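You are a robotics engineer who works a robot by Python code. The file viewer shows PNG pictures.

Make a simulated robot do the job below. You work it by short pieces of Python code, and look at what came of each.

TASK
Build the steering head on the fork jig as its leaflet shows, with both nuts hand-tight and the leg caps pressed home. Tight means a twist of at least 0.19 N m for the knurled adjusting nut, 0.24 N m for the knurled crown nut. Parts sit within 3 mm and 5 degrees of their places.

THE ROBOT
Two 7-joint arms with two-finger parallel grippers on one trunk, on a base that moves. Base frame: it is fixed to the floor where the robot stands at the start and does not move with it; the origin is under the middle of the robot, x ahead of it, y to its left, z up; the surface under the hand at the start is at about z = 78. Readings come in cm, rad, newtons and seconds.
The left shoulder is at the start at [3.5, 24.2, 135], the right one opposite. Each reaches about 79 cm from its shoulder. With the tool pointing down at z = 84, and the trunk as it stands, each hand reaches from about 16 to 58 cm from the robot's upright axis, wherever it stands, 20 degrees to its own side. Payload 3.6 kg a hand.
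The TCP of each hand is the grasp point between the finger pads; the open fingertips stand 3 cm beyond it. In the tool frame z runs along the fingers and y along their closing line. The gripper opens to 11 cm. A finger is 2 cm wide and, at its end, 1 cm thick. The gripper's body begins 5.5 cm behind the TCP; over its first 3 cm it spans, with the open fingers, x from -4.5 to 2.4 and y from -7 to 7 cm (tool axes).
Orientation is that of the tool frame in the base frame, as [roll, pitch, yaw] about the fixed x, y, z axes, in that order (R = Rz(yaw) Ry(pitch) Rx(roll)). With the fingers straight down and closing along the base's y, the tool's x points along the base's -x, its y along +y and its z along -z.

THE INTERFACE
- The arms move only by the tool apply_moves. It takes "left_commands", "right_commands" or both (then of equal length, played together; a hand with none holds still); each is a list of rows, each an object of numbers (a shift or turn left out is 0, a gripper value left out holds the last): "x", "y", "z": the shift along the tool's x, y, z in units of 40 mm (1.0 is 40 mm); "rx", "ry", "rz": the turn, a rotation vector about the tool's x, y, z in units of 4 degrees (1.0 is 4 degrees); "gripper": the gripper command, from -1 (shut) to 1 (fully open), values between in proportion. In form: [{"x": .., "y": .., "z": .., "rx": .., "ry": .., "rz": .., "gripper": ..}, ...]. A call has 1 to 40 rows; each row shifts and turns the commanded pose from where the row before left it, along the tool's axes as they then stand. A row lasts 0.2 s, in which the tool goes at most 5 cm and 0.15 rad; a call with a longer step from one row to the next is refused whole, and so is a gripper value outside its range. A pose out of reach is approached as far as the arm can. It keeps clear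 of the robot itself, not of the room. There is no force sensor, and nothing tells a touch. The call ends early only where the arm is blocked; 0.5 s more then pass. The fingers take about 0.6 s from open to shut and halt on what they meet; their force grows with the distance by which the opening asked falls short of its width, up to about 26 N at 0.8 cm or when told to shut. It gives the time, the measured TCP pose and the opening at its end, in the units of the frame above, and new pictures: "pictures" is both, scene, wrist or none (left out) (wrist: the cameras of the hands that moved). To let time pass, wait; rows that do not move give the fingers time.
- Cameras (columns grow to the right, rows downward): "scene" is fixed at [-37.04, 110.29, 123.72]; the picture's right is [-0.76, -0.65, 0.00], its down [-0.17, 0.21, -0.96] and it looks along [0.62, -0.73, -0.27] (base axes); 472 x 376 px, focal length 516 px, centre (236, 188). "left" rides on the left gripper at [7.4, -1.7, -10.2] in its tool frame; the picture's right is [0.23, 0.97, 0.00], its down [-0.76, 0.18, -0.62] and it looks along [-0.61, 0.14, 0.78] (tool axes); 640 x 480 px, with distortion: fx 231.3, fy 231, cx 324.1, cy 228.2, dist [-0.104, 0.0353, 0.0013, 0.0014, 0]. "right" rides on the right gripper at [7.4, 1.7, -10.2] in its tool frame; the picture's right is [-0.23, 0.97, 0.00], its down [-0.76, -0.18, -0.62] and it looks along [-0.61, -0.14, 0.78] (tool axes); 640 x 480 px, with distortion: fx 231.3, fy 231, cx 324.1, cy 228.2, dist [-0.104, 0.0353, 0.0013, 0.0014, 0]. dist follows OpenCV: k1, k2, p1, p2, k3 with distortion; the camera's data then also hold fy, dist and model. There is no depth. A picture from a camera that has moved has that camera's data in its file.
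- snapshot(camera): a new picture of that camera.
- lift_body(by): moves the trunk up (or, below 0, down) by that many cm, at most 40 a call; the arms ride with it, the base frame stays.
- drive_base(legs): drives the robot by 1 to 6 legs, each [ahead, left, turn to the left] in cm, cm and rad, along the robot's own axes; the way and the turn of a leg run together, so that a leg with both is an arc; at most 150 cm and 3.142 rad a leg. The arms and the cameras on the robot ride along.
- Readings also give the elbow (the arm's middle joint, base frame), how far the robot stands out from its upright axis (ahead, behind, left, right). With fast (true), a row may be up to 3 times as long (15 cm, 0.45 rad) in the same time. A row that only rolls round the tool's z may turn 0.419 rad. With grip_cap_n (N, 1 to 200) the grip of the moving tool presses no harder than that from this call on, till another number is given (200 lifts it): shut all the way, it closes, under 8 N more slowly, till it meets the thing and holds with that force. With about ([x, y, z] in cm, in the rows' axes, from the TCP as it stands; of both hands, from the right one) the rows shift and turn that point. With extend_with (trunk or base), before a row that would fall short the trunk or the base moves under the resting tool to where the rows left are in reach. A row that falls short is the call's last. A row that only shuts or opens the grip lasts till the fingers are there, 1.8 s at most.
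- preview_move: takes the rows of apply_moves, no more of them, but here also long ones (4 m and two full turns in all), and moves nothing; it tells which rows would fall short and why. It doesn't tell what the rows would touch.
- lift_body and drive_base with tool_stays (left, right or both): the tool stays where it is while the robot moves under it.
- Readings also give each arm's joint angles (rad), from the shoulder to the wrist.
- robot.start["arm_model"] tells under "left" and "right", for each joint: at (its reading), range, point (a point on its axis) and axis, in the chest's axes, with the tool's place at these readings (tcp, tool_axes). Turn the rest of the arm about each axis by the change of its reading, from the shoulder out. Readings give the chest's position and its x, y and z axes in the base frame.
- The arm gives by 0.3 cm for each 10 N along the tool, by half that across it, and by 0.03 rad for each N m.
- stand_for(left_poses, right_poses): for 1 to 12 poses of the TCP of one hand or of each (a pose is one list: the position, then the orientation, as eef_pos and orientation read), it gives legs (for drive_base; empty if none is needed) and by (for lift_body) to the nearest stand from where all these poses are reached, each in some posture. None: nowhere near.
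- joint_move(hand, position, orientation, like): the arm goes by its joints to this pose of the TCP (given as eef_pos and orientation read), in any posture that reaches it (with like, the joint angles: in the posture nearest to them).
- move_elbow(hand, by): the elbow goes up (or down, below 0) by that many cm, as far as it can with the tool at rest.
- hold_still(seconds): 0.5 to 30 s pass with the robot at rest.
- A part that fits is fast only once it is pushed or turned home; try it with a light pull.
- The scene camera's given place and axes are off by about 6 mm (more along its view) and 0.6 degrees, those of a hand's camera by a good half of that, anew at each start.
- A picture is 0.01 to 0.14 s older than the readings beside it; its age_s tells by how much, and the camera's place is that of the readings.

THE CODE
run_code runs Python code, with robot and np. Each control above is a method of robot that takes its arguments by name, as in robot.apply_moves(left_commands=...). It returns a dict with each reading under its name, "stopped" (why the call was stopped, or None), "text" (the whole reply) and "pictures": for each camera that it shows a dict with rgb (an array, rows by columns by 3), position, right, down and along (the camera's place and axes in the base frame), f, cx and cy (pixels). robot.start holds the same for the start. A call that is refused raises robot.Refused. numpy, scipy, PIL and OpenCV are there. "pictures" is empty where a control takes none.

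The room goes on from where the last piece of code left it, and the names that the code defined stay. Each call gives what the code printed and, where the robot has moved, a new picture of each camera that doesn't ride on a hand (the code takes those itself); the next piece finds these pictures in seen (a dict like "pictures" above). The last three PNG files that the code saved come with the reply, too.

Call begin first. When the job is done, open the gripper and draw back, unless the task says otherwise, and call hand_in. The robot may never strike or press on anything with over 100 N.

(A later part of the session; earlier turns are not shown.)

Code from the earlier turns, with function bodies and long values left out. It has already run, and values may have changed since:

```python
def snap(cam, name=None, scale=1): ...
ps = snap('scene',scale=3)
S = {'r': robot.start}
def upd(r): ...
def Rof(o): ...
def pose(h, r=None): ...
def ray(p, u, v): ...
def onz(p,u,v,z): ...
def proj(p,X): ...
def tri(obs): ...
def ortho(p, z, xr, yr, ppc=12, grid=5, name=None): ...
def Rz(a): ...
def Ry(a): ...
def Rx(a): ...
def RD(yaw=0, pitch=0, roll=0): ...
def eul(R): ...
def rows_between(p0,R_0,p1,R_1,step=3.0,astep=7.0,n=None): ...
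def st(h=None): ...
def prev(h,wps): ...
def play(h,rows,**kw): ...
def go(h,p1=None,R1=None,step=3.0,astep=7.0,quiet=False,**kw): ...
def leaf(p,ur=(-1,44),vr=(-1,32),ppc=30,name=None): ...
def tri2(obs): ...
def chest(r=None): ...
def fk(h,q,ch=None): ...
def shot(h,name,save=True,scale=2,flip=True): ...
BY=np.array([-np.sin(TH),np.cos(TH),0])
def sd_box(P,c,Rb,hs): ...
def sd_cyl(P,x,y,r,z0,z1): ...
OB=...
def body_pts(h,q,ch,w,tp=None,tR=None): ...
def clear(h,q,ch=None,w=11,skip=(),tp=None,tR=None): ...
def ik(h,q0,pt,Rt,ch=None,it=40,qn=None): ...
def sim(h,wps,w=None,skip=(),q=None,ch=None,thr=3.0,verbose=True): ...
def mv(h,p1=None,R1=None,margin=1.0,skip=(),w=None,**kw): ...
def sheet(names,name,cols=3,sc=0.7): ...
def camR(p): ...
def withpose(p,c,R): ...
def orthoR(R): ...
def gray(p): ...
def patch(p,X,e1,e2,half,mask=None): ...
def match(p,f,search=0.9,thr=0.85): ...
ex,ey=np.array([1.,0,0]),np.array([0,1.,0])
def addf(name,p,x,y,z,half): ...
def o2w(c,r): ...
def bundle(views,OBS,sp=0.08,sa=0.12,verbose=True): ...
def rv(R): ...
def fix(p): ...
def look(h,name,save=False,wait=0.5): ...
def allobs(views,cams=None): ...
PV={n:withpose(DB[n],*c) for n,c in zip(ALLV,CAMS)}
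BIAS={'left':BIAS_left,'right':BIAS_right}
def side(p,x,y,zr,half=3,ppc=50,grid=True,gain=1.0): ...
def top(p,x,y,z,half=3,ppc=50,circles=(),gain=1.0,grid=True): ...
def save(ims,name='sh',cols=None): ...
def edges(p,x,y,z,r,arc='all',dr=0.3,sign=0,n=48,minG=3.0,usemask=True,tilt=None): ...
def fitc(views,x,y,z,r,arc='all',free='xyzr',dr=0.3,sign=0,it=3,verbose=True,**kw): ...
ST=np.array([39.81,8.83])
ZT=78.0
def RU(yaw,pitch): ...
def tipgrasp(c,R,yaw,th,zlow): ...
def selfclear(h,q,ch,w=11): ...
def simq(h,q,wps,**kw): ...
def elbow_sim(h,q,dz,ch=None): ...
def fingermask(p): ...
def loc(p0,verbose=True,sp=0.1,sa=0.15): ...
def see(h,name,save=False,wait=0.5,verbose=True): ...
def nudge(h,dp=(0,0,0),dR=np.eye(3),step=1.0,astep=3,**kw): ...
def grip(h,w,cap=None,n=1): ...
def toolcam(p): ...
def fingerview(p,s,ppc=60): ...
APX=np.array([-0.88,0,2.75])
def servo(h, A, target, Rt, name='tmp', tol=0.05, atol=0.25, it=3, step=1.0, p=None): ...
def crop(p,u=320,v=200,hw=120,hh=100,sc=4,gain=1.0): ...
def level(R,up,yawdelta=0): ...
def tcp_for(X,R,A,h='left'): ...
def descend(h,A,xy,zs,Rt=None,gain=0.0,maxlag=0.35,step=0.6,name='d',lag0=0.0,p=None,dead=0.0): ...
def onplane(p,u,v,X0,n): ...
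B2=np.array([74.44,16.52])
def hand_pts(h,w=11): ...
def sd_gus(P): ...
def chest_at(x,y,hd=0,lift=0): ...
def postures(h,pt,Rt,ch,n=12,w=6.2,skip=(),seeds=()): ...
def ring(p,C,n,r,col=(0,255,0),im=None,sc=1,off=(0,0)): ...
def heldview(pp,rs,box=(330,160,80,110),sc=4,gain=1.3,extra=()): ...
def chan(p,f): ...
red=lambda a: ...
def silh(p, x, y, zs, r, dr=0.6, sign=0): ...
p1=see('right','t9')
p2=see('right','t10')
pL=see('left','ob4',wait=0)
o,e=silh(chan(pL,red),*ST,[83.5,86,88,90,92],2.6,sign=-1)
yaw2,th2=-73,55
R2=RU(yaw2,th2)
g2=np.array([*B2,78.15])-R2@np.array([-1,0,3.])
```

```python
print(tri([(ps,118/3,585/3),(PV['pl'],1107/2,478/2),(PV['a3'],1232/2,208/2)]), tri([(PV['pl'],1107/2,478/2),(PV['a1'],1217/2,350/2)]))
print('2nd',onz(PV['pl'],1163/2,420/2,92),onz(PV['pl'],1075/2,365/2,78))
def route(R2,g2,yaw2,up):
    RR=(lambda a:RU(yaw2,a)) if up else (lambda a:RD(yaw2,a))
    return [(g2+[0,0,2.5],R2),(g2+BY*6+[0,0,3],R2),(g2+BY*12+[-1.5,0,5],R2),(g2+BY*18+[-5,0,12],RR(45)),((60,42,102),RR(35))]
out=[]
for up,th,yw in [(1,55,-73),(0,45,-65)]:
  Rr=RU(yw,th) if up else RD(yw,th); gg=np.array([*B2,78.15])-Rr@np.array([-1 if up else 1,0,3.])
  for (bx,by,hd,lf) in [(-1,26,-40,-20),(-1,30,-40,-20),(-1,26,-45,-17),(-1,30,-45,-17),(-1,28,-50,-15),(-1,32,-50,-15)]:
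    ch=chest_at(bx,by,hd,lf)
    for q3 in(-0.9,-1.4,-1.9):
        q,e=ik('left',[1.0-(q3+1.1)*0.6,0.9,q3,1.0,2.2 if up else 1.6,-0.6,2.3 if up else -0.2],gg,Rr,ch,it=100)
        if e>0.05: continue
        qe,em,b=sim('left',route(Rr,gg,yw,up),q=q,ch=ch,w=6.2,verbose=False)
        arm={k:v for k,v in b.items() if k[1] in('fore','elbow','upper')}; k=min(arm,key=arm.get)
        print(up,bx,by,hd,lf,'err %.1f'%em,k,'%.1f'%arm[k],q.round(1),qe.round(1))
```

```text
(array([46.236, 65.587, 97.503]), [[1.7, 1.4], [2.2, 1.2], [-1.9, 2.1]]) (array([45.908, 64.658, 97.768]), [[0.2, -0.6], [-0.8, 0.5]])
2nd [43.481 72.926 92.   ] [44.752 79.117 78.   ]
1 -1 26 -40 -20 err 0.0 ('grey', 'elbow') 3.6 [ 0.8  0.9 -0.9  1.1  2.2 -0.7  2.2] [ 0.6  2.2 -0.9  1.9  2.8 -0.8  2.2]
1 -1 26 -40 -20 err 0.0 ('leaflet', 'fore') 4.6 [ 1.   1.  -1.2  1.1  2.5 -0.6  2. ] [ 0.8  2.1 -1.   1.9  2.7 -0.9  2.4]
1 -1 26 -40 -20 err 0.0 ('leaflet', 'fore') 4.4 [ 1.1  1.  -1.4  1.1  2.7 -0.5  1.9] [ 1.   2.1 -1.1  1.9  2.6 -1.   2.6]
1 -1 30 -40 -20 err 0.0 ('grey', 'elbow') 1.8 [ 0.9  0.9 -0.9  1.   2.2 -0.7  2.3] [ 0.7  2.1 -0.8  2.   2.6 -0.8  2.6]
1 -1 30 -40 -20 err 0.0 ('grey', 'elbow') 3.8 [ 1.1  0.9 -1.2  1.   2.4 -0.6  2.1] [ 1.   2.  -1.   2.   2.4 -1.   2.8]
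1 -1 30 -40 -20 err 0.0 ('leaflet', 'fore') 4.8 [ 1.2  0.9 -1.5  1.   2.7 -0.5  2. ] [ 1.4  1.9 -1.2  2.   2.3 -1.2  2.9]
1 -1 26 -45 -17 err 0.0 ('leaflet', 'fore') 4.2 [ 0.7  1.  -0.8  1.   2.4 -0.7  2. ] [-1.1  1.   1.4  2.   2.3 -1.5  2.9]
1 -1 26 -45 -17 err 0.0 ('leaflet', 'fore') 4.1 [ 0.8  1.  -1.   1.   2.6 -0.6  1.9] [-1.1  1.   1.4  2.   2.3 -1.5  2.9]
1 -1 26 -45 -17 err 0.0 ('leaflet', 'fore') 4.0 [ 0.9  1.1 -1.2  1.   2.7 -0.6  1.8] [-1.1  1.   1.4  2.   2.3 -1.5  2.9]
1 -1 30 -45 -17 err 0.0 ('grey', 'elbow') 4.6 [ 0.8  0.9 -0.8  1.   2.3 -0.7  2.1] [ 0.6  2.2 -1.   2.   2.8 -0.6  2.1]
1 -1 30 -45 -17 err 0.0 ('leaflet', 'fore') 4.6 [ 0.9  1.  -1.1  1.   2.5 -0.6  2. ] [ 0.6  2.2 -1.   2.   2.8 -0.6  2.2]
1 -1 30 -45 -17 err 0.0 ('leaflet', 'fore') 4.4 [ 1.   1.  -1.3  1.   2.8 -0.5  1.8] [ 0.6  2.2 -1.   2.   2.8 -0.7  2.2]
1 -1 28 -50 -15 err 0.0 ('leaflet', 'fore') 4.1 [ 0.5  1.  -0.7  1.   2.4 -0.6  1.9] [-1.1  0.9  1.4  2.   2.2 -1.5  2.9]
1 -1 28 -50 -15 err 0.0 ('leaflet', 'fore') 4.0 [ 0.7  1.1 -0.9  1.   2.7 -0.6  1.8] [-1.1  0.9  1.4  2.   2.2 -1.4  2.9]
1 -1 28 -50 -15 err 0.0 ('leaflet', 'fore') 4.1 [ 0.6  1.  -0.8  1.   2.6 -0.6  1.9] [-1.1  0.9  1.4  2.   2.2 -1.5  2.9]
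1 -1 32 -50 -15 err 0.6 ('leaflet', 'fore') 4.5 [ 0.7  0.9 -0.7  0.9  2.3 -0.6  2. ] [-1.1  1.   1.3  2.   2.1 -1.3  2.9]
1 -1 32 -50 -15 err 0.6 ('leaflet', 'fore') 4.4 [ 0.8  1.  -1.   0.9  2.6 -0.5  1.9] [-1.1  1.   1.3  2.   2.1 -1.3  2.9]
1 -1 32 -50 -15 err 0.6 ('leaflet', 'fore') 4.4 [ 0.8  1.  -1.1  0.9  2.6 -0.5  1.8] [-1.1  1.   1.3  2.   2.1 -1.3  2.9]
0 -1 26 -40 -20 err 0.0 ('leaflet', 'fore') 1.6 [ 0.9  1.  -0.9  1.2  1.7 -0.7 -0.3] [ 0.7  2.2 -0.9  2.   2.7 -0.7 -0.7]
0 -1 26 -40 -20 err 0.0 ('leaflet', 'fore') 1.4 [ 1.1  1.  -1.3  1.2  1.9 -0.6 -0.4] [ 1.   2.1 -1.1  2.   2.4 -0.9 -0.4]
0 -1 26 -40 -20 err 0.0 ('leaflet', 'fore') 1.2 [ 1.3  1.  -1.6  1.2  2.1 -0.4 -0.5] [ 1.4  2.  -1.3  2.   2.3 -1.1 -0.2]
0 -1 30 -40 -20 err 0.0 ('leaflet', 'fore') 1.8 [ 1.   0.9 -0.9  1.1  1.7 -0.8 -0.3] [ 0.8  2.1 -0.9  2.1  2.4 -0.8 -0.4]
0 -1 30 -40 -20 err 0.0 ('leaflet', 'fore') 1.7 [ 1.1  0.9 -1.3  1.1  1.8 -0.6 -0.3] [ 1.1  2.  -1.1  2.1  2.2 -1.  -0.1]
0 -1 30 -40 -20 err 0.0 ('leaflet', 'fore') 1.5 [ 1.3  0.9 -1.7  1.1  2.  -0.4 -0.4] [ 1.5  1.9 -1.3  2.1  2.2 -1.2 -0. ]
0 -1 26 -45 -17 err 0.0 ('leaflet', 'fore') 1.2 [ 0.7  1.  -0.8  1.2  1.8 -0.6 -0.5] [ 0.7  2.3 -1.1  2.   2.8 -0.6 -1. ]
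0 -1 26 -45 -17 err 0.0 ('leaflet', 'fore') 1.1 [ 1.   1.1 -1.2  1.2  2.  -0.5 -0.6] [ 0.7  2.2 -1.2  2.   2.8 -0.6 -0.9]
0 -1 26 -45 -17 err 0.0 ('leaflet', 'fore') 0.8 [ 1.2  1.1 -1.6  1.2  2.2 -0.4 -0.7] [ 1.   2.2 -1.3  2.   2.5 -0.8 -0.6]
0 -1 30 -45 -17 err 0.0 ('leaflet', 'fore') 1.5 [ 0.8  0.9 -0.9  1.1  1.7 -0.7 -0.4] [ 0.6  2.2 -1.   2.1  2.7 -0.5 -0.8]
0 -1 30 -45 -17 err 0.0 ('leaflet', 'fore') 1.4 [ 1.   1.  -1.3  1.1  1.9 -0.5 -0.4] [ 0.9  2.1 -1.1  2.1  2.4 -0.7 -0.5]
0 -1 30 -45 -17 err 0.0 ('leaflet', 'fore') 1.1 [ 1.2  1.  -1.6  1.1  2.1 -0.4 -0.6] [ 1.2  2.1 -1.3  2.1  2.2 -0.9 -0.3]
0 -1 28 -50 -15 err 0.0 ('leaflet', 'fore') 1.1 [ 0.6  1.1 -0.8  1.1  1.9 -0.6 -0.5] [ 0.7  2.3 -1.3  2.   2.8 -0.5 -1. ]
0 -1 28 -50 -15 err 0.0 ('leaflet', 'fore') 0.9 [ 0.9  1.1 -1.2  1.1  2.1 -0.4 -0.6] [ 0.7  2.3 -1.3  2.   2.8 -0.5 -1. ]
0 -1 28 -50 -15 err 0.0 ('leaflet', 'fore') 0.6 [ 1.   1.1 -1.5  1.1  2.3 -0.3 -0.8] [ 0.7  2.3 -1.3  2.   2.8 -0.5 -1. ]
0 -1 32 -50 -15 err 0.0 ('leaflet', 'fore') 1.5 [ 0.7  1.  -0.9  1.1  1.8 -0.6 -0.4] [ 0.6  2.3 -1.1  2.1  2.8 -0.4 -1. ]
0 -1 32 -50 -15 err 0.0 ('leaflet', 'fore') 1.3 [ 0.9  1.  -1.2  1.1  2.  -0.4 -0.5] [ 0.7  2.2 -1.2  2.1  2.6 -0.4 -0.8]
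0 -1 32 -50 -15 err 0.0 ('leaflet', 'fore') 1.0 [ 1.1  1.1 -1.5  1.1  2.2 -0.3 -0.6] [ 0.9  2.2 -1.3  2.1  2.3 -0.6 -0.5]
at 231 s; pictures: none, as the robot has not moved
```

```python
OB['grey']=lambda P:sd_cyl(P,46,65,3.2,ZT,97.9); OB['grey2']=lambda P:sd_cyl(P,44.5,77,5,ZT,93)
mv('left',(34,34,102),RD(-55,25)); mv('left',(38,54,119),RD(-10,20),astep=8)
mv('right',(40,12,124),RD(-83,0))
for hd in range(0,-41,-10):
    ch=chest_at(-1,29,hd,-10)
    print(hd,[(h,)+min(clear(h,S['r'][h+'_joint angles'],ch).items(),key=lambda kv:kv[1]) for h in('left','right')])
```

```text
left at [ 34.16  33.95 102.17] err [ 0.16 -0.05  0.17] aerr [-0.25 -0.01 -0.1 ] elb [30.41, 68.58, 126.49] w 10.98
left at [ 38.13  53.77 119.08] err [ 0.13 -0.23  0.08] aerr [ 0.25  0.02 -0.03] elb [15.61, 78.17, 132.56] w 10.98
right at [ 39.53  11.89 123.97] err [-0.47 -0.11 -0.03] aerr [-0.07 -0.39 -0.23] elb [28.89, -14.68, 138.76] w 7.5
0 [('left', ('grey', 'finger'), np.float64(19.04606342224832)), ('right', ('rwall', 'elbow'), np.float64(15.789742114757729))]
-10 [('left', ('grey', 'finger'), np.float64(19.568638967039274)), ('right', ('rwall', 'elbow'), np.float64(12.329876654447723))]
-20 [('left', ('leaflet', 'finger'), np.float64(22.327729852155944)), ('right', ('rwall', 'elbow'), np.float64(10.287133299163475))]
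-30 [('left', ('leaflet', 'finger'), np.float64(16.758826516020182)), ('right', ('rwall', 'elbow'), np.float64(9.723579772077258))]
-40 [('left', ('leaflet', 'finger'), np.float64(14.93672350207969)), ('right', ('rwall', 'elbow'), np.float64(10.656339361937754))]
at 237 s; pictures: scene
```

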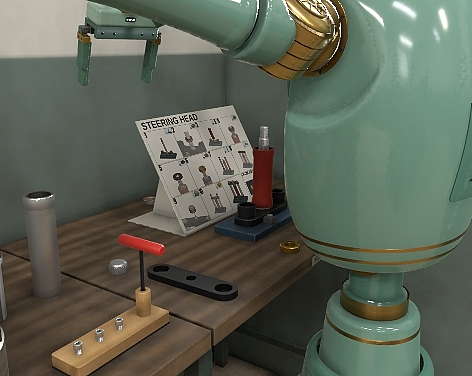

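```python
upd(robot.drive_base(legs=[[-1,3.2,0],[0,0,np.radians(-40)]])); st(); grip('left',6.2)
cp,cR=chest(); bx,by,hd=S['r']['robot x, y, heading']; print(chest_at(bx,by,np.degrees(hd),-10)[0],cp)
ch=chest_at(bx,by,np.degrees(hd),-20)
q,e=ik('left',[1.25,0.9,-1.5,1.0,2.6,-0.5,2.0],g2,R2,ch,it=100); print(q,e)
for v in [(g2+[0,0,2.5],R2),(g2+BY*6+[0,0,3],R2),(g2+BY*10+[-2,0,6],R2),((69,31,100),R2),((66,33,110),R2)]:
    q,e,b=sim('left',[v],q=q,ch=ch,w=6.2,thr=4)
qpre=q.copy(); ppre,Rpre,_,_=fk('left',qpre); print(ppre)
def jsim(h,q1,w=None,n=25):
    q0=np.array(S['r'][h+'_joint angles']); best={}; zs=[]
    for s in np.linspace(0,1,n):
        q=q0+(q1-q0)*s; zs.append(fk(h,q)[0])
        for k,v in clear(h,q,w=w or S['r'][h+'_gripper_width']).items(): best[k]=min(best.get(k,99),v)
    print('joint path',{k:round(float(v),1) for k,v in sorted(best.items(),key=lambda kv:kv[1])[:5]}); print(np.array(zs)[::4].round(0).tolist())
jsim('left',qpre)
```

```text
left p [ 46.26  25.51 119.22] z [ 0.221 -0.26  -0.94 ] y [0.771 0.637 0.005] w 10.98 elb [44.87, 59.23, 132.66] q [2.417, 1.241, -1.915, 2.325, 2.265, -1.765, 1.433]
right p [ 20.43  -7.48 124.04] z [ 0.002 -0.    -1.   ] y [ 0.833 -0.553  0.002] w 7.5 elb [-4.98, -20.74, 138.74] q [2.218, 0.63, -1.641, 1.885, -1.766, 2.061, -1.119]
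base [-0.87, 28.67, -0.705] chest [1.82, 26.39, 124.95] out [45.5, 32.5, 59.6, 46.3] t 239.6
left width 6.2 at [ 46.23  25.48 119.22]
[  1.836  26.372 125.   ] [  1.81  26.37 124.94]
[ 1.152  0.979 -1.438  1.068  2.666 -0.509  1.945] 0.005127259069805301
sim left ikerr 0.00 q [ 1.23  1.03 -1.5   1.14  2.62 -0.49  2.03] elb [ 49.6  50.6 106.1] {('bwall', 'body'): 1.0, ('leafstrut', 'body'): 1.2, ('bwall', 'finger'): 1.3, ('table', 'finger'): 1.6, ('leafbase', 'finger'): 2.4, ('bwall', 'cam'): 2.5, ('leafstrut', 'finger'): 3.1, ('leafbase', 'body'): 3.1, ('table', 'body'): 3.4, ('bwall', 'wrist'): 3.9}
sim left ikerr 0.00 q [ 1.14  1.18 -1.43  1.25  2.7  -0.54  1.94] elb [ 48.1  55.2 107.1] {('bwall', 'body'): 1.0, ('bwall', 'finger'): 1.3, ('leafstrut', 'body'): 2.3, ('bwall', 'cam'): 2.5, ('table', 'finger'): 3.0, ('leafbase', 'finger'): 3.4, ('leafstrut', 'finger'): 3.4, ('bwall', 'wrist'): 3.9}
sim left ikerr 0.00 q [ 1.14  1.37 -1.44  1.46  2.69 -0.51  1.97] elb [ 46.1  59.8 110.1] {('bwall', 'body'): 1.7, ('bwall', 'finger'): 2.0, ('bwall', 'cam'): 3.1, ('leafstrut', 'finger'): 3.5}
sim left ikerr 0.00 q [ 1.4   1.59 -1.38  1.69  2.42 -0.75  2.5 ] elb [ 42.6  64.5 114.6] {('leaflet', 'body'): 1.3, ('leaflet', 'finger'): 2.6, ('bwall', 'body'): 3.2, ('bwall', 'finger'): 3.5}
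sim left ikerr 0.00 q [ 1.52  1.7  -1.2   1.81  2.4  -1.03  2.83] elb [ 40.   66.7 116.1] {('leaflet', 'finger'): 0.7, ('leaflet', 'body'): 2.4}
[ 64.4    34.444 122.147]
joint path {('bwall', 'body'): 8.8, ('bwall', 'finger'): 8.9, ('bwall', 'cam'): 10.6, ('leafstrut', 'finger'): 10.8, ('bwall', 'wrist'): 11.7}
[[46.0, 26.0, 119.0], [47.0, 25.0, 119.0], [49.0, 25.0, 119.0], [52.0, 25.0, 120.0], [56.0, 27.0, 120.0], [60.0, 30.0, 121.0], [64.0, 34.0, 122.0]]
at 241 s; pictures: scene
```

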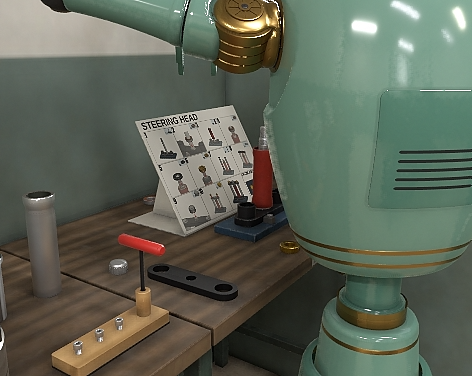

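```python
q,e=ik('left',[1.25,0.9,-1.5,1.0,2.6,-0.5,2.0],g2,R2,ch,it=100)
WP=[g2+[0,0,2.5],g2+BY*6+[-0.3,0,3],g2+BY*11+[-1.5,0,5],np.array([70.5,33,91]),np.array([69.5,37,101]),np.array([68,38,111])]
for v in WP: q,e,b=sim('left',[(v,R2)],q=q,ch=ch,w=6.2,thr=3.5)
qpre=q.copy(); ppre,Rpre,_,_=fk('left',qpre); print(ppre); jsim('left',qpre)
r=upd(robot.joint_move(hand='left',position=ppre.tolist(),orientation=eul(Rpre),like=qpre.tolist())); st('left')
```

```text
sim left ikerr 0.00 q [ 1.23  1.03 -1.5   1.14  2.62 -0.49  2.03] elb [ 49.6  50.6 106.1] {('bwall', 'body'): 1.0, ('leafstrut', 'body'): 1.2, ('bwall', 'finger'): 1.3, ('table', 'finger'): 1.6, ('leafbase', 'finger'): 2.4, ('bwall', 'cam'): 2.5, ('leafstrut', 'finger'): 3.1, ('leafbase', 'body'): 3.1, ('table', 'body'): 3.4}
sim left ikerr 0.00 q [ 1.14  1.19 -1.43  1.27  2.7  -0.52  1.94] elb [ 48.   55.4 107.2] {('bwall', 'body'): 1.1, ('bwall', 'finger'): 1.4, ('leafstrut', 'body'): 2.3, ('bwall', 'cam'): 2.6, ('table', 'finger'): 3.0, ('leafstrut', 'finger'): 3.3, ('leafbase', 'finger'): 3.4}
sim left ikerr 0.00 q [ 1.09  1.36 -1.4   1.41  2.76 -0.53  1.89] elb [ 46.   59.8 109.6] {('bwall', 'body'): 1.7, ('bwall', 'finger'): 2.0, ('bwall', 'cam'): 3.2}
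sim left ikerr 0.00 q [ 1.15  1.52 -1.39  1.53  2.74 -0.63  2.01] elb [ 43.8  63.1 112.8] {('bwall', 'body'): 2.5, ('bwall', 'finger'): 2.9}
sim left ikerr 0.00 q [ 1.26  1.7  -1.26  1.63  2.66 -0.86  2.31] elb [ 40.3  66.5 116.1] {('bwall', 'body'): 2.8, ('bwall', 'finger'): 3.1}
sim left ikerr 0.00 q [ 1.32  1.76 -1.02  1.67  2.6  -1.13  2.65] elb [ 38.8  67.5 117.5] {('bwall', 'body'): 3.4}
[ 66.353  39.479 123.056]
joint path {('bwall', 'body'): 6.2, ('bwall', 'finger'): 6.4, ('bwall', 'cam'): 8.0, ('bwall', 'wrist'): 9.2, ('leafstrut', 'finger'): 11.0}
[[46.0, 26.0, 119.0], [48.0, 25.0, 119.0], [50.0, 25.0, 119.0], [54.0, 27.0, 119.0], [58.0, 30.0, 120.0], [62.0, 34.0, 121.0], [66.0, 39.0, 123.0]]
left p [ 66.4   39.52 123.09] z [ 0.264 -0.8   -0.538] y [-0.955 -0.297 -0.028] w 6.2 elb [36.86, 69.31, 127.59] q [1.44, 1.749, -1.145, 1.667, 2.574, -1.136, 2.658]
at 244 s; pictures: scene
```

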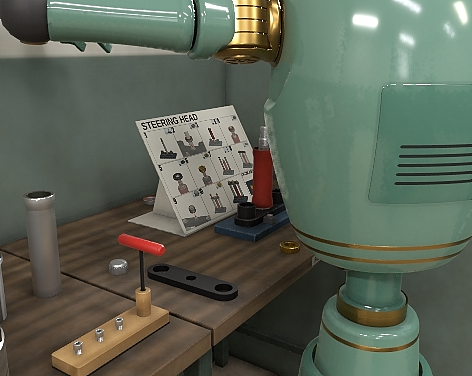

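```python
upd(robot.lift_body(by=-10)); st(); print(S['r']['chest axes'])
q=None
for v in WP[::-1]+[g2]: q,e,b=sim('left',[(v,R2)],q=q,thr=3.5); print('     ',{k:round(x,1) for k,x in b.items() if k[1] in('fore','elbow','upper') and x<7})
p=see('left','b2a',True)
```

```text
left p [ 66.14  39.56 113.13] z [ 0.265 -0.799 -0.54 ] y [-0.954 -0.297 -0.028] w 6.2 elb [35.61, 68.34, 122.95] q [1.035, 1.946, -0.866, 1.749, 2.845, -0.974, 2.393]
right p [ 20.42  -7.39 114.14] z [ 0.002 -0.003 -1.   ] y [ 0.833 -0.553  0.004] w 7.5 elb [-3.8, -22.94, 128.51] q [2.258, 0.665, -1.571, 2.002, -1.775, 2.075, -1.026]
base [-0.88, 28.68, -0.704] chest [3.76, 24.67, 115.93] out [49.1, 32.5, 65.9, 47.1] t 245.4
[[0.752, -0.636, -0.1735], [0.6457, 0.7636, -0.0002], [0.1326, -0.1119, 0.9848]]
sim left ikerr 0.00 q [ 0.94  1.85 -0.78  1.68  2.76 -1.    2.46] elb [ 38.3  67.2 121.7] {}
      {}
sim left ikerr 0.00 q [ 0.94  1.73 -1.    1.63  2.77 -0.8   2.19] elb [ 40.6  66.  118.4] {('bwall', 'body'): 3.2}
      {}
sim left ikerr 0.00 q [ 0.87  1.51 -1.09  1.52  2.73 -0.63  2.  ] elb [ 43.9  63.  113. ] {('bwall', 'body'): 2.7, ('bwall', 'finger'): 3.0}
      {}
sim left ikerr 0.00 q [ 0.87  1.33 -1.11  1.4   2.65 -0.56  1.96] elb [ 45.6  59.9 108.8] {('bwall', 'body'): 2.5, ('bwall', 'finger'): 2.8}
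      {('grey', 'fore'): np.float64(5.5), ('grey', 'elbow'): np.float64(4.3), ('grey', 'upper'): np.float64(6.6)}
sim left ikerr 0.00 q [ 0.97  1.16 -1.17  1.25  2.53 -0.57  2.05] elb [ 47.4  55.5 106. ] {('bwall', 'body'): 1.3, ('bwall', 'finger'): 1.6, ('bwall', 'cam'): 2.8, ('leafstrut', 'finger'): 3.3, ('table', 'finger'): 3.3, ('grey', 'elbow'): 3.4}
      {('bwall', 'fore'): np.float64(5.9), ('grey', 'fore'): np.float64(6.2), ('grey', 'elbow'): np.float64(3.4), ('grey', 'upper'): np.float64(6.1)}
sim left ikerr 0.00 q [ 1.09  1.   -1.25  1.13  2.42 -0.55  2.15] elb [ 48.9  50.7 104.7] {('bwall', 'body'): 1.0, ('bwall', 'finger'): 1.3, ('leafstrut', 'body'): 1.5, ('bwall', 'cam'): 2.5, ('table', 'finger'): 2.8, ('leafstrut', 'finger'): 3.3, ('leafbase', 'finger'): 3.3}
      {('bwall', 'fore'): np.float64(5.5), ('leaflet', 'fore'): np.float64(4.8), ('grey', 'elbow'): np.float64(4.0), ('grey', 'upper'): np.float64(6.6)}
sim left ikerr 0.00 q [ 1.03  0.95 -1.2   1.05  2.46 -0.57  2.05] elb [ 48.5  49.6 103.1] {('table', 'finger'): 0.3, ('leafstrut', 'body'): 0.9, ('bwall', 'body'): 1.0, ('bwall', 'finger'): 1.3, ('leafbase', 'body'): 1.9, ('leafbase', 'finger'): 1.9, ('table', 'body'): 2.2, ('bwall', 'cam'): 2.5, ('leafstrut', 'finger'): 2.7}
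      {('bwall', 'fore'): np.float64(5.6), ('leaflet', 'fore'): np.float64(5.0), ('grey', 'elbow'): np.float64(6.5)}
  loc n 3 d [-0.05  0.01  0.01  0.03  0.05 -0.09] tool [ 66.422  39.45  113.208] read-true [-0.07  0.05 -0.1 ] [ 0.03 -0.02  0.1 ]
at 246 s; pictures: scene, b2a.png
```

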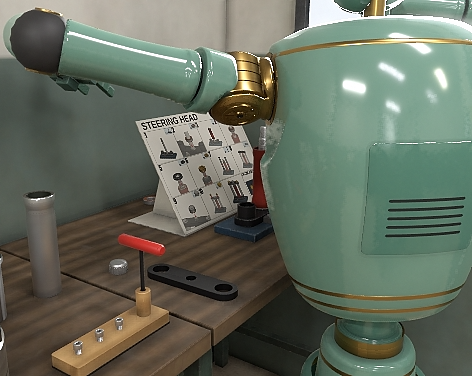

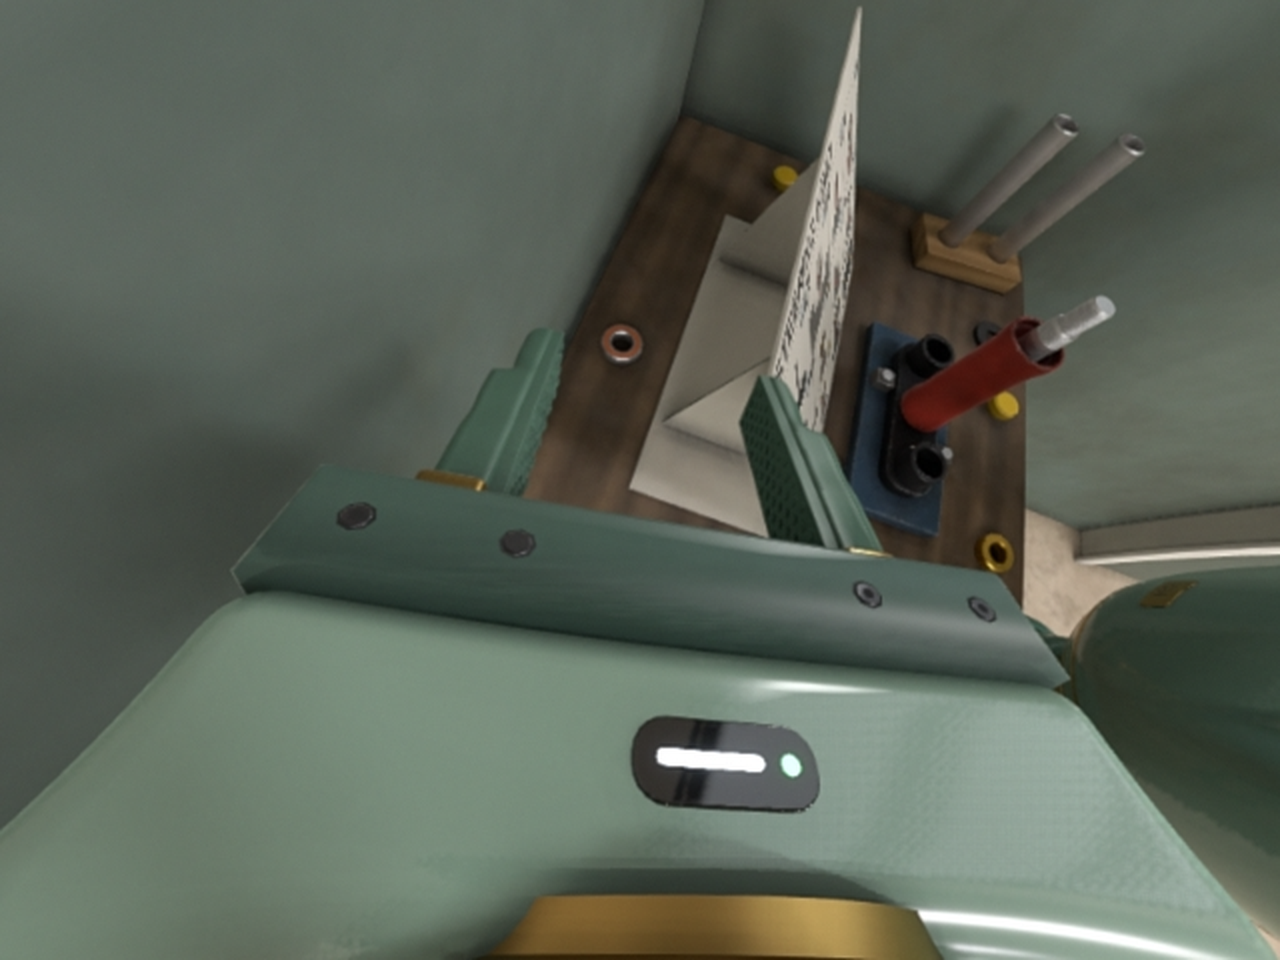

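```python
def report(h,n=4,skip=()):
    tp,tR=pose(h); c=clear(h,S['r'][h+'_joint angles'],w=S['r'][h+'_gripper_width'],skip=skip,tp=tp+BIAS[h],tR=tR)
    print('     ',{k:round(float(v),1) for k,v in sorted(c.items(),key=lambda kv:kv[1])[:n]},'q',S['r'][h+'_joint angles'])
print(g2)
WP2=[(68,38,111),(69,37,105),(69.8,35,99),(70.5,32,94),(71.3,28,91),(72.2,24,88),(73,20.5,85.5)]
for v in WP2:
    mv('left',np.array(v)-BIAS['left'],R2,step=1.5); report('left')
p=see('left','b2b',True)
c=fitc([p],*B2,79.2,1.25,sign=1,free='xy',dr=0.3,usemask=False); c=fitc([p],*c[:2],79.2,1.25,sign=1,free='xyz',dr=0.2,usemask=False)
```

```text
[73.889 18.322 80.69 ]
left at [ 67.86  37.92 110.86] err [ 0.022 -0.107 -0.058] aerr [-0.37 -0.17  0.25] elb [38.05, 67.16, 121.64] w 6.2
      {('bwall', 'body'): 4.6, ('bwall', 'finger'): 4.9, ('leaflet', 'finger'): 6.1, ('bwall', 'cam'): 6.1} q [0.983, 1.855, -0.812, 1.695, 2.761, -0.995, 2.464]
left at [ 68.76  37.21 104.87] err [-0.078  0.183 -0.048] aerr [-0.06  0.17 -0.43] elb [39.66, 67.06, 119.66] w 6.2
      {('bwall', 'body'): 3.7, ('bwall', 'finger'): 4.1, ('leaflet', 'finger'): 4.4, ('bwall', 'cam'): 5.2} q [0.97, 1.789, -0.935, 1.674, 2.752, -0.885, 2.311]
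left at [69.69 34.99 98.97] err [ 0.052 -0.037  0.052] aerr [ 0.22 -0.16 -0.09] elb [41.81, 65.37, 116.91] w 6.2
      {('bwall', 'body'): 3.1, ('bwall', 'finger'): 3.4, ('bwall', 'cam'): 4.6, ('leaflet', 'body'): 5.3} q [0.923, 1.679, -1.002, 1.648, 2.688, -0.737, 2.206]
left at [70.15 32.2  93.87] err [-0.188  0.173 -0.048] aerr [0.09 0.29 0.45] elb [43.44, 63.68, 113.87] w 6.2
      {('bwall', 'body'): 3.0, ('bwall', 'finger'): 3.3, ('bwall', 'cam'): 4.4, ('leaflet', 'body'): 5.1} q [0.88, 1.553, -1.021, 1.604, 2.604, -0.632, 2.173]
left at [71.29 27.87 90.91] err [ 0.152 -0.157 -0.008] aerr [-0.02 -0.34 -0.4 ] elb [45.46, 60.73, 110.3] w 6.2
      {('bwall', 'body'): 2.3, ('bwall', 'finger'): 2.7, ('bwall', 'cam'): 3.9, ('leaflet', 'body'): 4.9} q [0.916, 1.389, -1.028, 1.513, 2.431, -0.614, 2.257]
left at [72.2  23.96 88.  ] err [ 0.162 -0.067  0.082] aerr [-0.45  0.09  0.15] elb [47.11, 57.45, 107.84] w 6.2
      {('bwall', 'body'): 1.9, ('bwall', 'finger'): 2.2, ('bwall', 'cam'): 3.3, ('leafstrut', 'finger'): 4.0} q [0.981, 1.243, -1.107, 1.405, 2.353, -0.574, 2.274]
left at [72.68 20.59 85.2 ] err [-0.158  0.063 -0.218] aerr [0.33 0.08 0.2 ] elb [47.94, 53.94, 105.56] w 6.2
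      {('bwall', 'body'): 1.8, ('bwall', 'finger'): 2.1, ('leafstrut', 'body'): 2.6, ('leafstrut', 'finger'): 3.3} q [1.011, 1.112, -1.136, 1.293, 2.278, -0.562, 2.292]
  loc n 0 d [0. 0. 0. 0. 0. 0.] tool [73.01  20.559 85.292] read-true [-0.3   0.02 -0.04] [-0.08 -0.11  0.2 ]
[74.527 16.446 79.2    1.25 ] n 48 views 1 mad 0.006
[74.524 16.458 79.227  1.25 ] n 48 views 1 mad 0.006
at 255 s; pictures: scene, b2b.png
```

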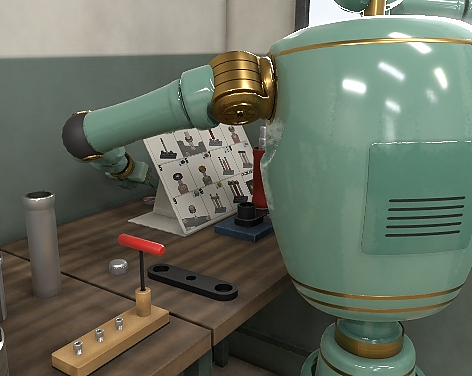

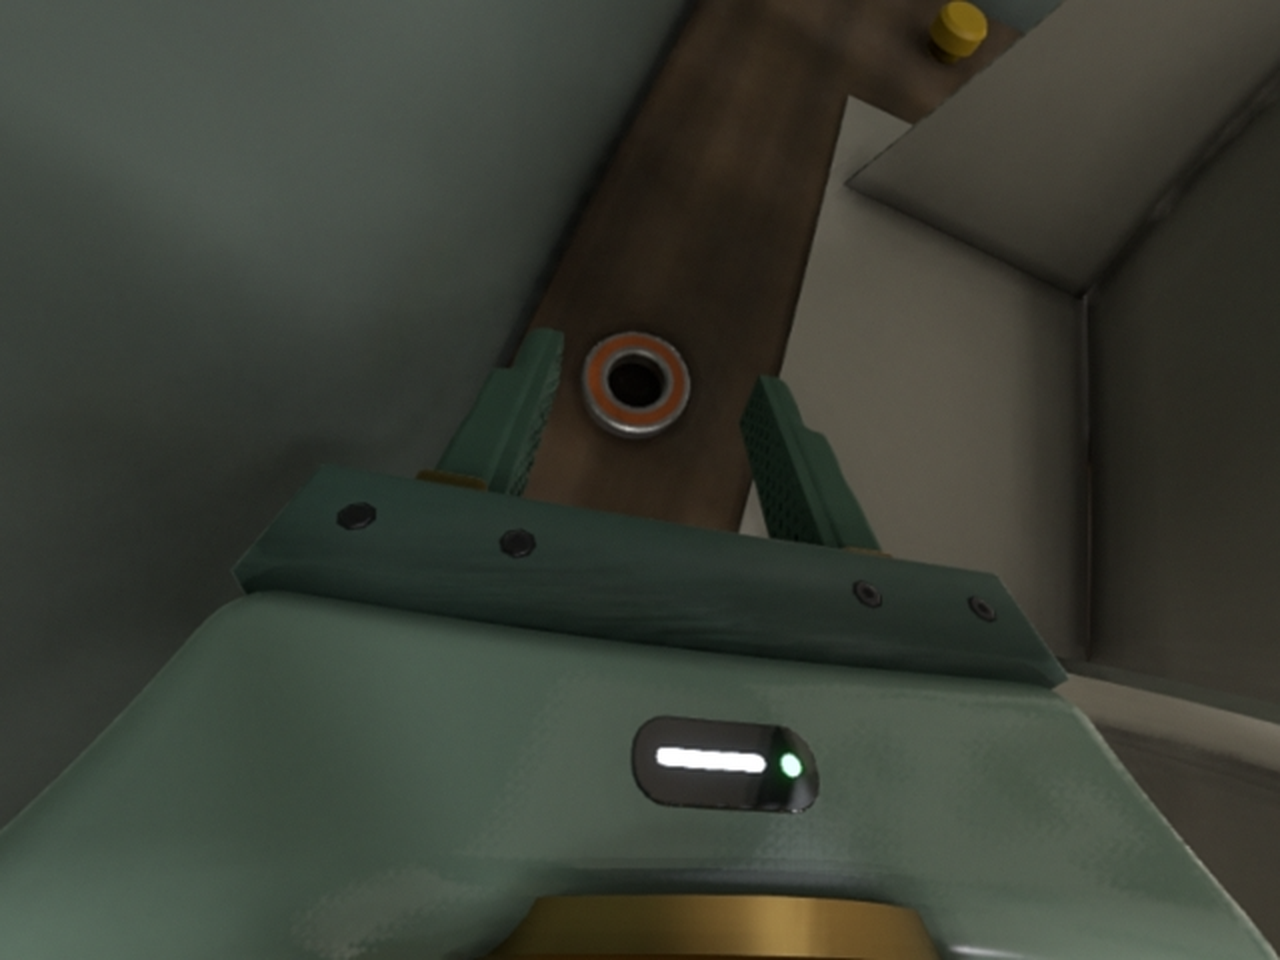

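```python
def relservo(h,A,meas,off,Rt,name='tmp',tol=0.07,atol=0.5,it=3,step=0.6,p=None):
    for k in range(it+1):
        if p is None or k: p=see(h,name,verbose=False)
        tgt=meas(p)+np.array(off); e=tgt-(p['TP']+p['TR']@A); dR=Rt@p['TR'].T; a=rv(dR)
        print('  servo',k,'n',p['nf'],'tgt',tgt.round(2),'err',e.round(2),'ang',a.round(2))
        if (np.abs(e).max()<tol and np.abs(a).max()<atol) or k==it: break
        if np.abs(a).max()<atol: r=nudge(h,e,step=step)
        else: r=nudge(h,tgt-Rt@A-p['TP'],dR,step=step)
        if r['stopped']: raise RuntimeError('stopped')
    return p
mb=lambda p:fitc([p],74.5,16.47,79.25,1.25,sign=1,free='xyz',dr=0.3,usemask=False,verbose=False)[:3]
p=relservo('left',APX,mb,[-0.1,0,1.2],R2,it=2,tol=0.1,p=p); report('left')
p=relservo('left',APX,mb,[0,0,-0.3],R2,it=2,p=p); report('left')
p=relservo('left',APX,mb,[0,0,-0.85],R2,it=2,p=p,name='b2c',step=0.4); report('left')
save([crop(p,sc=3,gain=1.4)])
```

```text
servo 0 n 0 tgt [74.42 16.46 80.43] err [ 0.9  -2.45 -2.55] ang [-0.43 -0.13 -0.1 ]
  servo 1 n 0 tgt [74.49 16.46 80.49] err [ 0.21 -0.08 -0.09] ang [-0.36 -0.02 -0.17]
  servo 2 n 0 tgt [74.46 16.44 80.47] err [-0.04 -0.02 -0.01] ang [-0.42 -0.05 -0.25]
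      {('bwall', 'body'): 1.0, ('leafstrut', 'body'): 1.3, ('bwall', 'finger'): 1.3, ('table', 'finger'): 2.4} q [1.011, 0.986, -1.115, 1.141, 2.283, -0.583, 2.234]
  servo 0 n 0 tgt [74.56 16.44 78.97] err [ 0.06 -0.02 -1.51] ang [-0.42 -0.05 -0.25]
  servo 1 n 0 tgt [74.54 16.39 78.99] err [-0.06  0.09 -0.05] ang [-0.43  0.03 -0.08]
  servo 2 n 0 tgt [74.53 16.34 79.02] err [-0.03  0.05  0.04] ang [-0.43 -0.03 -0.19]
      {('table', 'finger'): 0.8, ('bwall', 'body'): 0.9, ('leafstrut', 'body'): 1.0, ('bwall', 'finger'): 1.2} q [0.981, 0.948, -1.086, 1.086, 2.307, -0.593, 2.175]
  servo 0 n 0 tgt [74.53 16.34 78.47] err [-0.03  0.05 -0.51] ang [-0.43 -0.03 -0.19]
  servo 1 n 0 tgt [74.46 16.46 78.41] err [ 0.01 -0.06  0.03] ang [-0.38 -0.12 -0.25]
      {('table', 'finger'): 0.4, ('bwall', 'body'): 0.9, ('leafstrut', 'body'): 0.9, ('bwall', 'finger'): 1.2} q [0.967, 0.939, -1.073, 1.073, 2.316, -0.595, 2.154]
at 262 s; pictures: scene, sh.png
```

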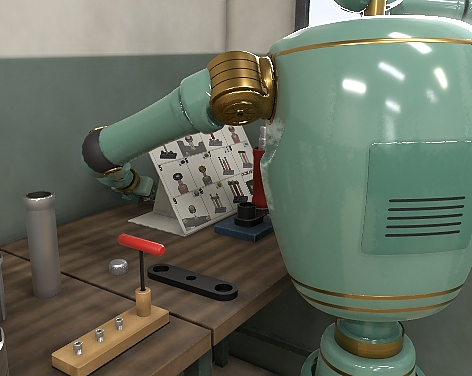

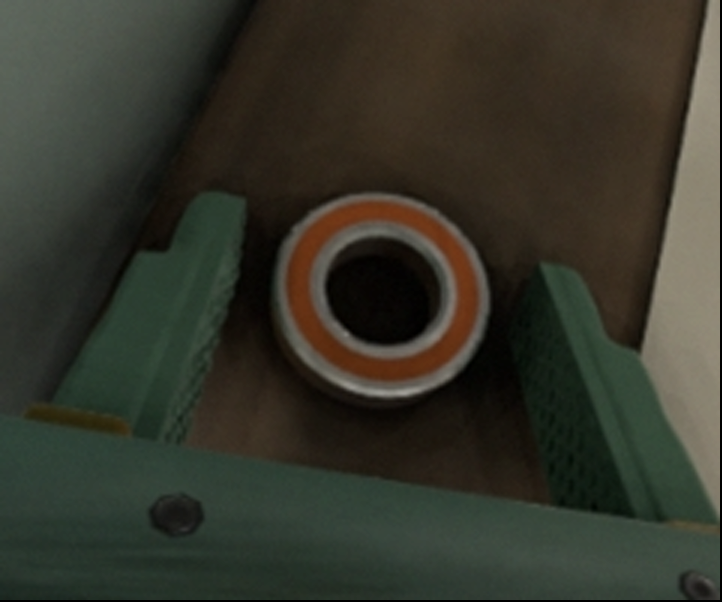

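```python
grip('left',0,n=2); p=see('left','b2d'); c=mb(p)
HOLD=dict(c=p['TR'].T@(c-p['TP']),up=p['TR'][2].copy()); print(HOLD)
nudge('left',(-0.1,0,2.5),step=0.6); p2=see('left','b2e'); report('left')
save([crop(p,sc=2.5,gain=1.4),crop(p2,sc=2.5,gain=1.4)])
for v in WP2[::-1]:
    mv('left',np.array(v)-BIAS['left'],R2,step=1.5,quiet=True); report('left',3)
print(S['r']['left_gripper_width'])
```

```text
left width 4.56 at [73.82 18.26 80.7 ]
  loc n 0 d [0. 0. 0. 0. 0. 0.] tool [73.931 18.105 80.728] read-true [-0.11  0.16 -0.03] [-0.   -0.09 -0.02]
{'c': array([-0.123,  0.003,  2.355]), 'up': array([ 0.817,  0.001, -0.577])}
  loc n 0 d [0. 0. 0. 0. 0. 0.] tool [73.932 18.14  83.235] read-true [-0.22  0.07 -0.27] [ 0.05 -0.02  0.06]
      {('bwall', 'body'): 1.0, ('leafstrut', 'body'): 1.4, ('bwall', 'finger'): 2.2, ('bwall', 'cam'): 2.5} q [1.014, 0.993, -1.114, 1.155, 2.269, -0.586, 2.253]
      {('bwall', 'body'): 1.6, ('bwall', 'finger'): 2.7, ('leafstrut', 'body'): 2.8} q [0.998, 1.112, -1.108, 1.295, 2.271, -0.576, 2.295]
      {('bwall', 'body'): 1.9, ('bwall', 'finger'): 3.0, ('bwall', 'cam'): 3.3} q [0.953, 1.236, -1.07, 1.401, 2.339, -0.59, 2.283]
      {('bwall', 'body'): 2.7, ('bwall', 'finger'): 3.8, ('bwall', 'cam'): 4.2} q [0.908, 1.396, -1.035, 1.532, 2.416, -0.595, 2.267]
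      {('bwall', 'body'): 2.9, ('bwall', 'finger'): 4.0, ('bwall', 'cam'): 4.4} q [0.853, 1.541, -0.997, 1.588, 2.609, -0.635, 2.155]
      {('bwall', 'body'): 3.2, ('bwall', 'finger'): 4.3, ('bwall', 'cam'): 4.7} q [0.871, 1.681, -0.97, 1.642, 2.723, -0.724, 2.169]
      {('bwall', 'body'): 3.6, ('bwall', 'finger'): 4.7, ('bwall', 'cam'): 5.0} q [0.988, 1.766, -0.948, 1.674, 2.7, -0.873, 2.349]
      {('bwall', 'body'): 4.6, ('bwall', 'finger'): 5.7, ('bwall', 'cam'): 6.1} q [1.004, 1.847, -0.827, 1.693, 2.745, -1.011, 2.473]
4.56
at 273 s; pictures: scene, sh.png
```

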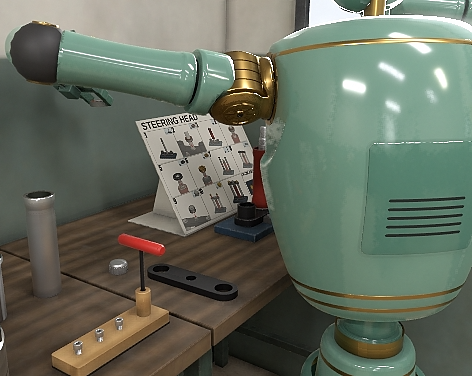

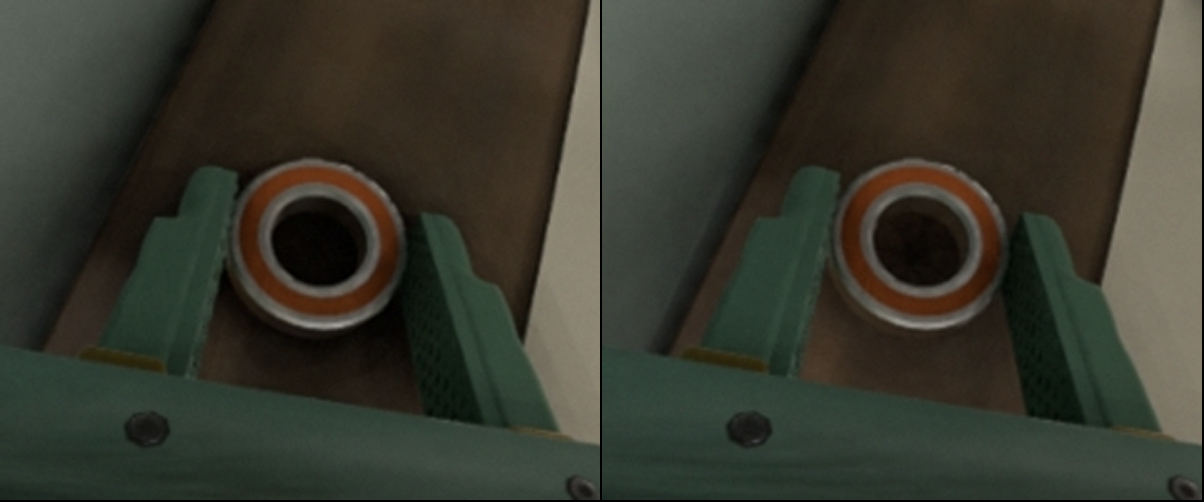

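```python
upd(robot.lift_body(by=12)); st()
for yw in (-73,-55,-40):
    Rp=level(RU(yw,55),HOLD['up']); q=None; print(yw)
    for X in [(58,28,116),(48,16,110),(*ST,107),(*ST,98.5)]:
        q,e,b=sim('left',[(tcp_for(X,Rp,HOLD['c']),Rp)],q=q,thr=3); print('    self',selfclear('left',q,chest()).round(1))
```

```text
left p [ 67.83  38.01 122.7 ] z [ 0.237 -0.782 -0.577] y [-0.957 -0.29   0.   ] w 4.56 elb [38.42, 67.38, 132.02] q [0.654, 1.744, -0.538, 1.59, 2.677, -1.037, 2.539]
right p [ 20.5   -7.38 125.93] z [-0.003  0.002 -1.   ] y [ 0.832 -0.555 -0.004] w 7.5 elb [-5.2, -19.89, 140.92] q [2.176, 0.625, -1.649, 1.874, -1.778, 2.047, -1.119]
base [-0.87, 28.67, -0.704] chest [1.41, 26.7, 127.63] out [50.8, 32.5, 65.6, 46.3] t 275.0
-73
sim left ikerr 0.00 q [ 0.49  1.9  -0.6   2.13  2.33 -0.43  2.69] elb [ 37.   67.6 136.2] {}
    self 32.5
sim left ikerr 0.01 q [-0.49  2.49  0.01  2.4   2.4   0.6   2.48] elb [ 42.8  48.2 146.8] {}
    self 21.8
sim left ikerr 0.46 q [-0.9   2.55  0.5   2.46  2.81  0.99  1.92] elb [ 47.   41.2 140.2] {}
    self 14.5
sim left ikerr 2.11 q [-1.11  2.55  0.47  2.33  2.65  0.96  1.96] elb [ 48.6  39.9 135. ] {('tube', 'finger'): -0.3, ('stem', 'finger'): 0.9}
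    self 15.6
-55
sim left ikerr 0.01 q [-0.    2.42 -0.46  2.32  2.21  0.32  2.89] elb [ 35.8  57.5 149.8] {}
    self 27.6
sim left ikerr 0.70 q [-0.58  2.54  0.16  2.49  2.83  0.95  2.19] elb [ 43.5  45.3 146.4] {}
    self 18.5
sim left ikerr 2.17 q [-1.1   2.54  0.7   2.49  2.83  1.45  1.74] elb [ 48.4  39.6 135.8] {}
    self 11.1
sim left ikerr 4.94 q [-1.1   2.54  0.54  2.4   2.84  1.17  1.92] elb [ 48.5  39.9 135.4] {('tube', 'finger'): -0.3, ('stem', 'finger'): 0.6}
    self 14.0
-40
sim left ikerr 1.13 q [-0.06  2.47 -0.39  2.42  2.72  0.58  2.47] elb [ 36.2  55.5 150.6] {}
    self 26.3
sim left ikerr 3.65 q [-0.8   2.54  0.32  2.49  2.78  1.39  2.08] elb [ 46.2  42.6 142.1] {}
    self 16.0
sim left ikerr 5.46 q [-1.12  2.54  0.71  2.49  2.78  1.6   1.81] elb [ 48.5  39.5 135.2] {('stem', 'finger'): 3.0}
    self 11.0
sim left ikerr 7.39 q [-1.12  2.54  0.57  2.44  2.84  1.36  1.97] elb [ 48.6  39.8 134.9] {('stem', 'finger'): -0.4, ('tube', 'finger'): -0.3}
    self 12.7
at 275 s; pictures: scene
```

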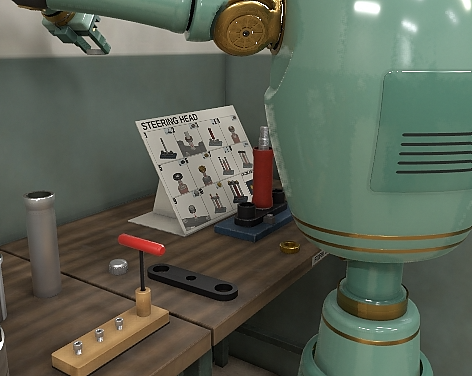

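```python
for (bx,by,lf) in [(-1,24,-8),(-6,22,-8)]:
  ch=chest_at(bx,by,0,lf)
  for yw in (-60,-45,-30):
    Rp=level(RU(yw,55),HOLD['up']); q=np.array(S['r']['left_joint angles']); print(bx,by,yw,fk('left',q,ch)[0])
    q,e,b=sim('left',[(tcp_for(X,Rp,HOLD['c']),Rp) for X in [(50,50,114),(44,20,110),(*ST,107),(*ST,99)]],q=q,ch=ch,thr=3); print('    self',selfclear('left',q,ch).round(1))
```

```text
-1 24 -60 [ 45.549  75.621 121.95 ]
sim left ikerr 0.51 q [ 2.1  -0.32 -2.54  1.91  2.72  0.81  2.47] elb [ 31.3  36.8 137.3] {('tube', 'finger'): 0.2, ('stem', 'finger'): 0.9}
    self 10.4
-1 24 -45 [ 45.549  75.621 121.95 ]
sim left ikerr 6.91 q [ 1.89  0.06 -2.38  2.03  2.82  0.86  2.05] elb [ 35.  48. 132.] {('tube', 'finger'): 0.2, ('stem', 'finger'): 0.9}
    self 10.6
-1 24 -30 [ 45.549  75.621 121.95 ]
sim left ikerr 20.25 q [-1.12  2.54  0.81  2.37  2.83  0.67  2.  ] elb [ 30.   64.  134.6] {('tube', 'finger'): 0.2, ('stem', 'finger'): 1.0}
    self 10.8
-6 22 -60 [ 40.549  73.621 121.95 ]
sim left ikerr 0.01 q [ 2.02 -0.16 -2.53  1.8   2.67  0.63  2.46] elb [ 28.4  39.5 135.6] {('tube', 'finger'): 0.2, ('stem', 'finger'): 0.9}
    self 15.2
-6 22 -45 [ 40.549  73.621 121.95 ]
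sim left ikerr 8.48 q [ 1.77  0.08 -2.4   1.71  2.23  0.6   2.62] elb [ 30.3  46.8 128.2] {('tube', 'finger'): 0.2, ('stem', 'finger'): 0.9}
    self 18.1
-6 22 -30 [ 40.549  73.621 121.95 ]
sim left ikerr 13.01 q [ 1.77  0.04 -2.45  1.8   2.3   0.93  2.53] elb [ 30.3  45.7 128.2] {('tube', 'finger'): 0.2, ('stem', 'finger'): 1.0}
    self 14.9
at 275 s; pictures: none, as the robot has not moved
```

```python
mv('left',(61,31,124),R2,step=2)
for hd in range(-40,1,10):
    ch=chest_at(-1,28.7,hd,-8)
    print(hd,fk('left',S['r']['left_joint angles'],ch)[0],[(h,)+min(clear(h,S['r'][h+'_joint angles'],ch).items(),key=lambda kv:kv[1]) for h in('left','right')])
upd(robot.drive_base(legs=[[0,0,0.704],[-4,-5.5,0]])); st()
p=see('left','b2f',True)
```

```text
left at [ 61.16  31.08 124.34] err [0.16 0.08 0.34] aerr [-0.52  0.13  0.  ] elb [37.41, 67.61, 135.04] w 4.56
-40 [ 61.102  31.265 123.436] [('left', ('bwall', 'finger'), np.float64(10.183513284289187)), ('right', ('rwall', 'elbow'), np.float64(10.390056370428663))]
-30 [ 59.713  42.009 123.436] [('left', ('bwall', 'finger'), np.float64(10.36579994980329)), ('right', ('rwall', 'elbow'), np.float64(9.470579533052362))]
-20 [ 56.48   52.35  123.436] [('left', ('bwall', 'finger'), np.float64(12.474963728845868)), ('right', ('rwall', 'elbow'), np.float64(10.046048158217697))]
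-10 [ 51.5    61.972 123.436] [('left', ('bwall', 'finger'), np.float64(16.594521903299608)), ('right', ('rwall', 'elbow'), np.float64(12.098976922950161))]
0 [ 44.925  70.583 123.436] [('left', ('bwall', 'finger'), np.float64(22.599303782630763)), ('right', ('rwall', 'elbow'), np.float64(15.566988625565465))]
left p [ 41.03  65.11 124.25] z [ 0.694 -0.445 -0.566] y [-0.538 -0.843  0.003] w 4.56 elb [-0.94, 77.74, 134.85] q [0.56, 1.836, -0.429, 1.934, 2.464, -0.763, 2.786]
right p [ 34.77   9.44 125.89] z [-0.001 -0.001 -1.   ] y [ 0.993  0.114 -0.002] w 7.5 elb [23.47, -16.92, 140.99] q [2.178, 0.625, -1.649, 1.874, -1.778, 2.047, -1.121]
base [-4.49, 23.39, 0.004] chest [-2.03, 23.31, 127.7] out [50.1, 31.5, 61.2, 46.2] t 280.1
  loc n 68 d [ 0.04  0.07  0.14 -0.02  0.13 -0.1 ] tool [ 41.237  65.062 124.496] read-true [-0.23  0.02 -0.22] [ 0.02 -0.09  0.15]
at 281 s; pictures: scene, b2f.png
```

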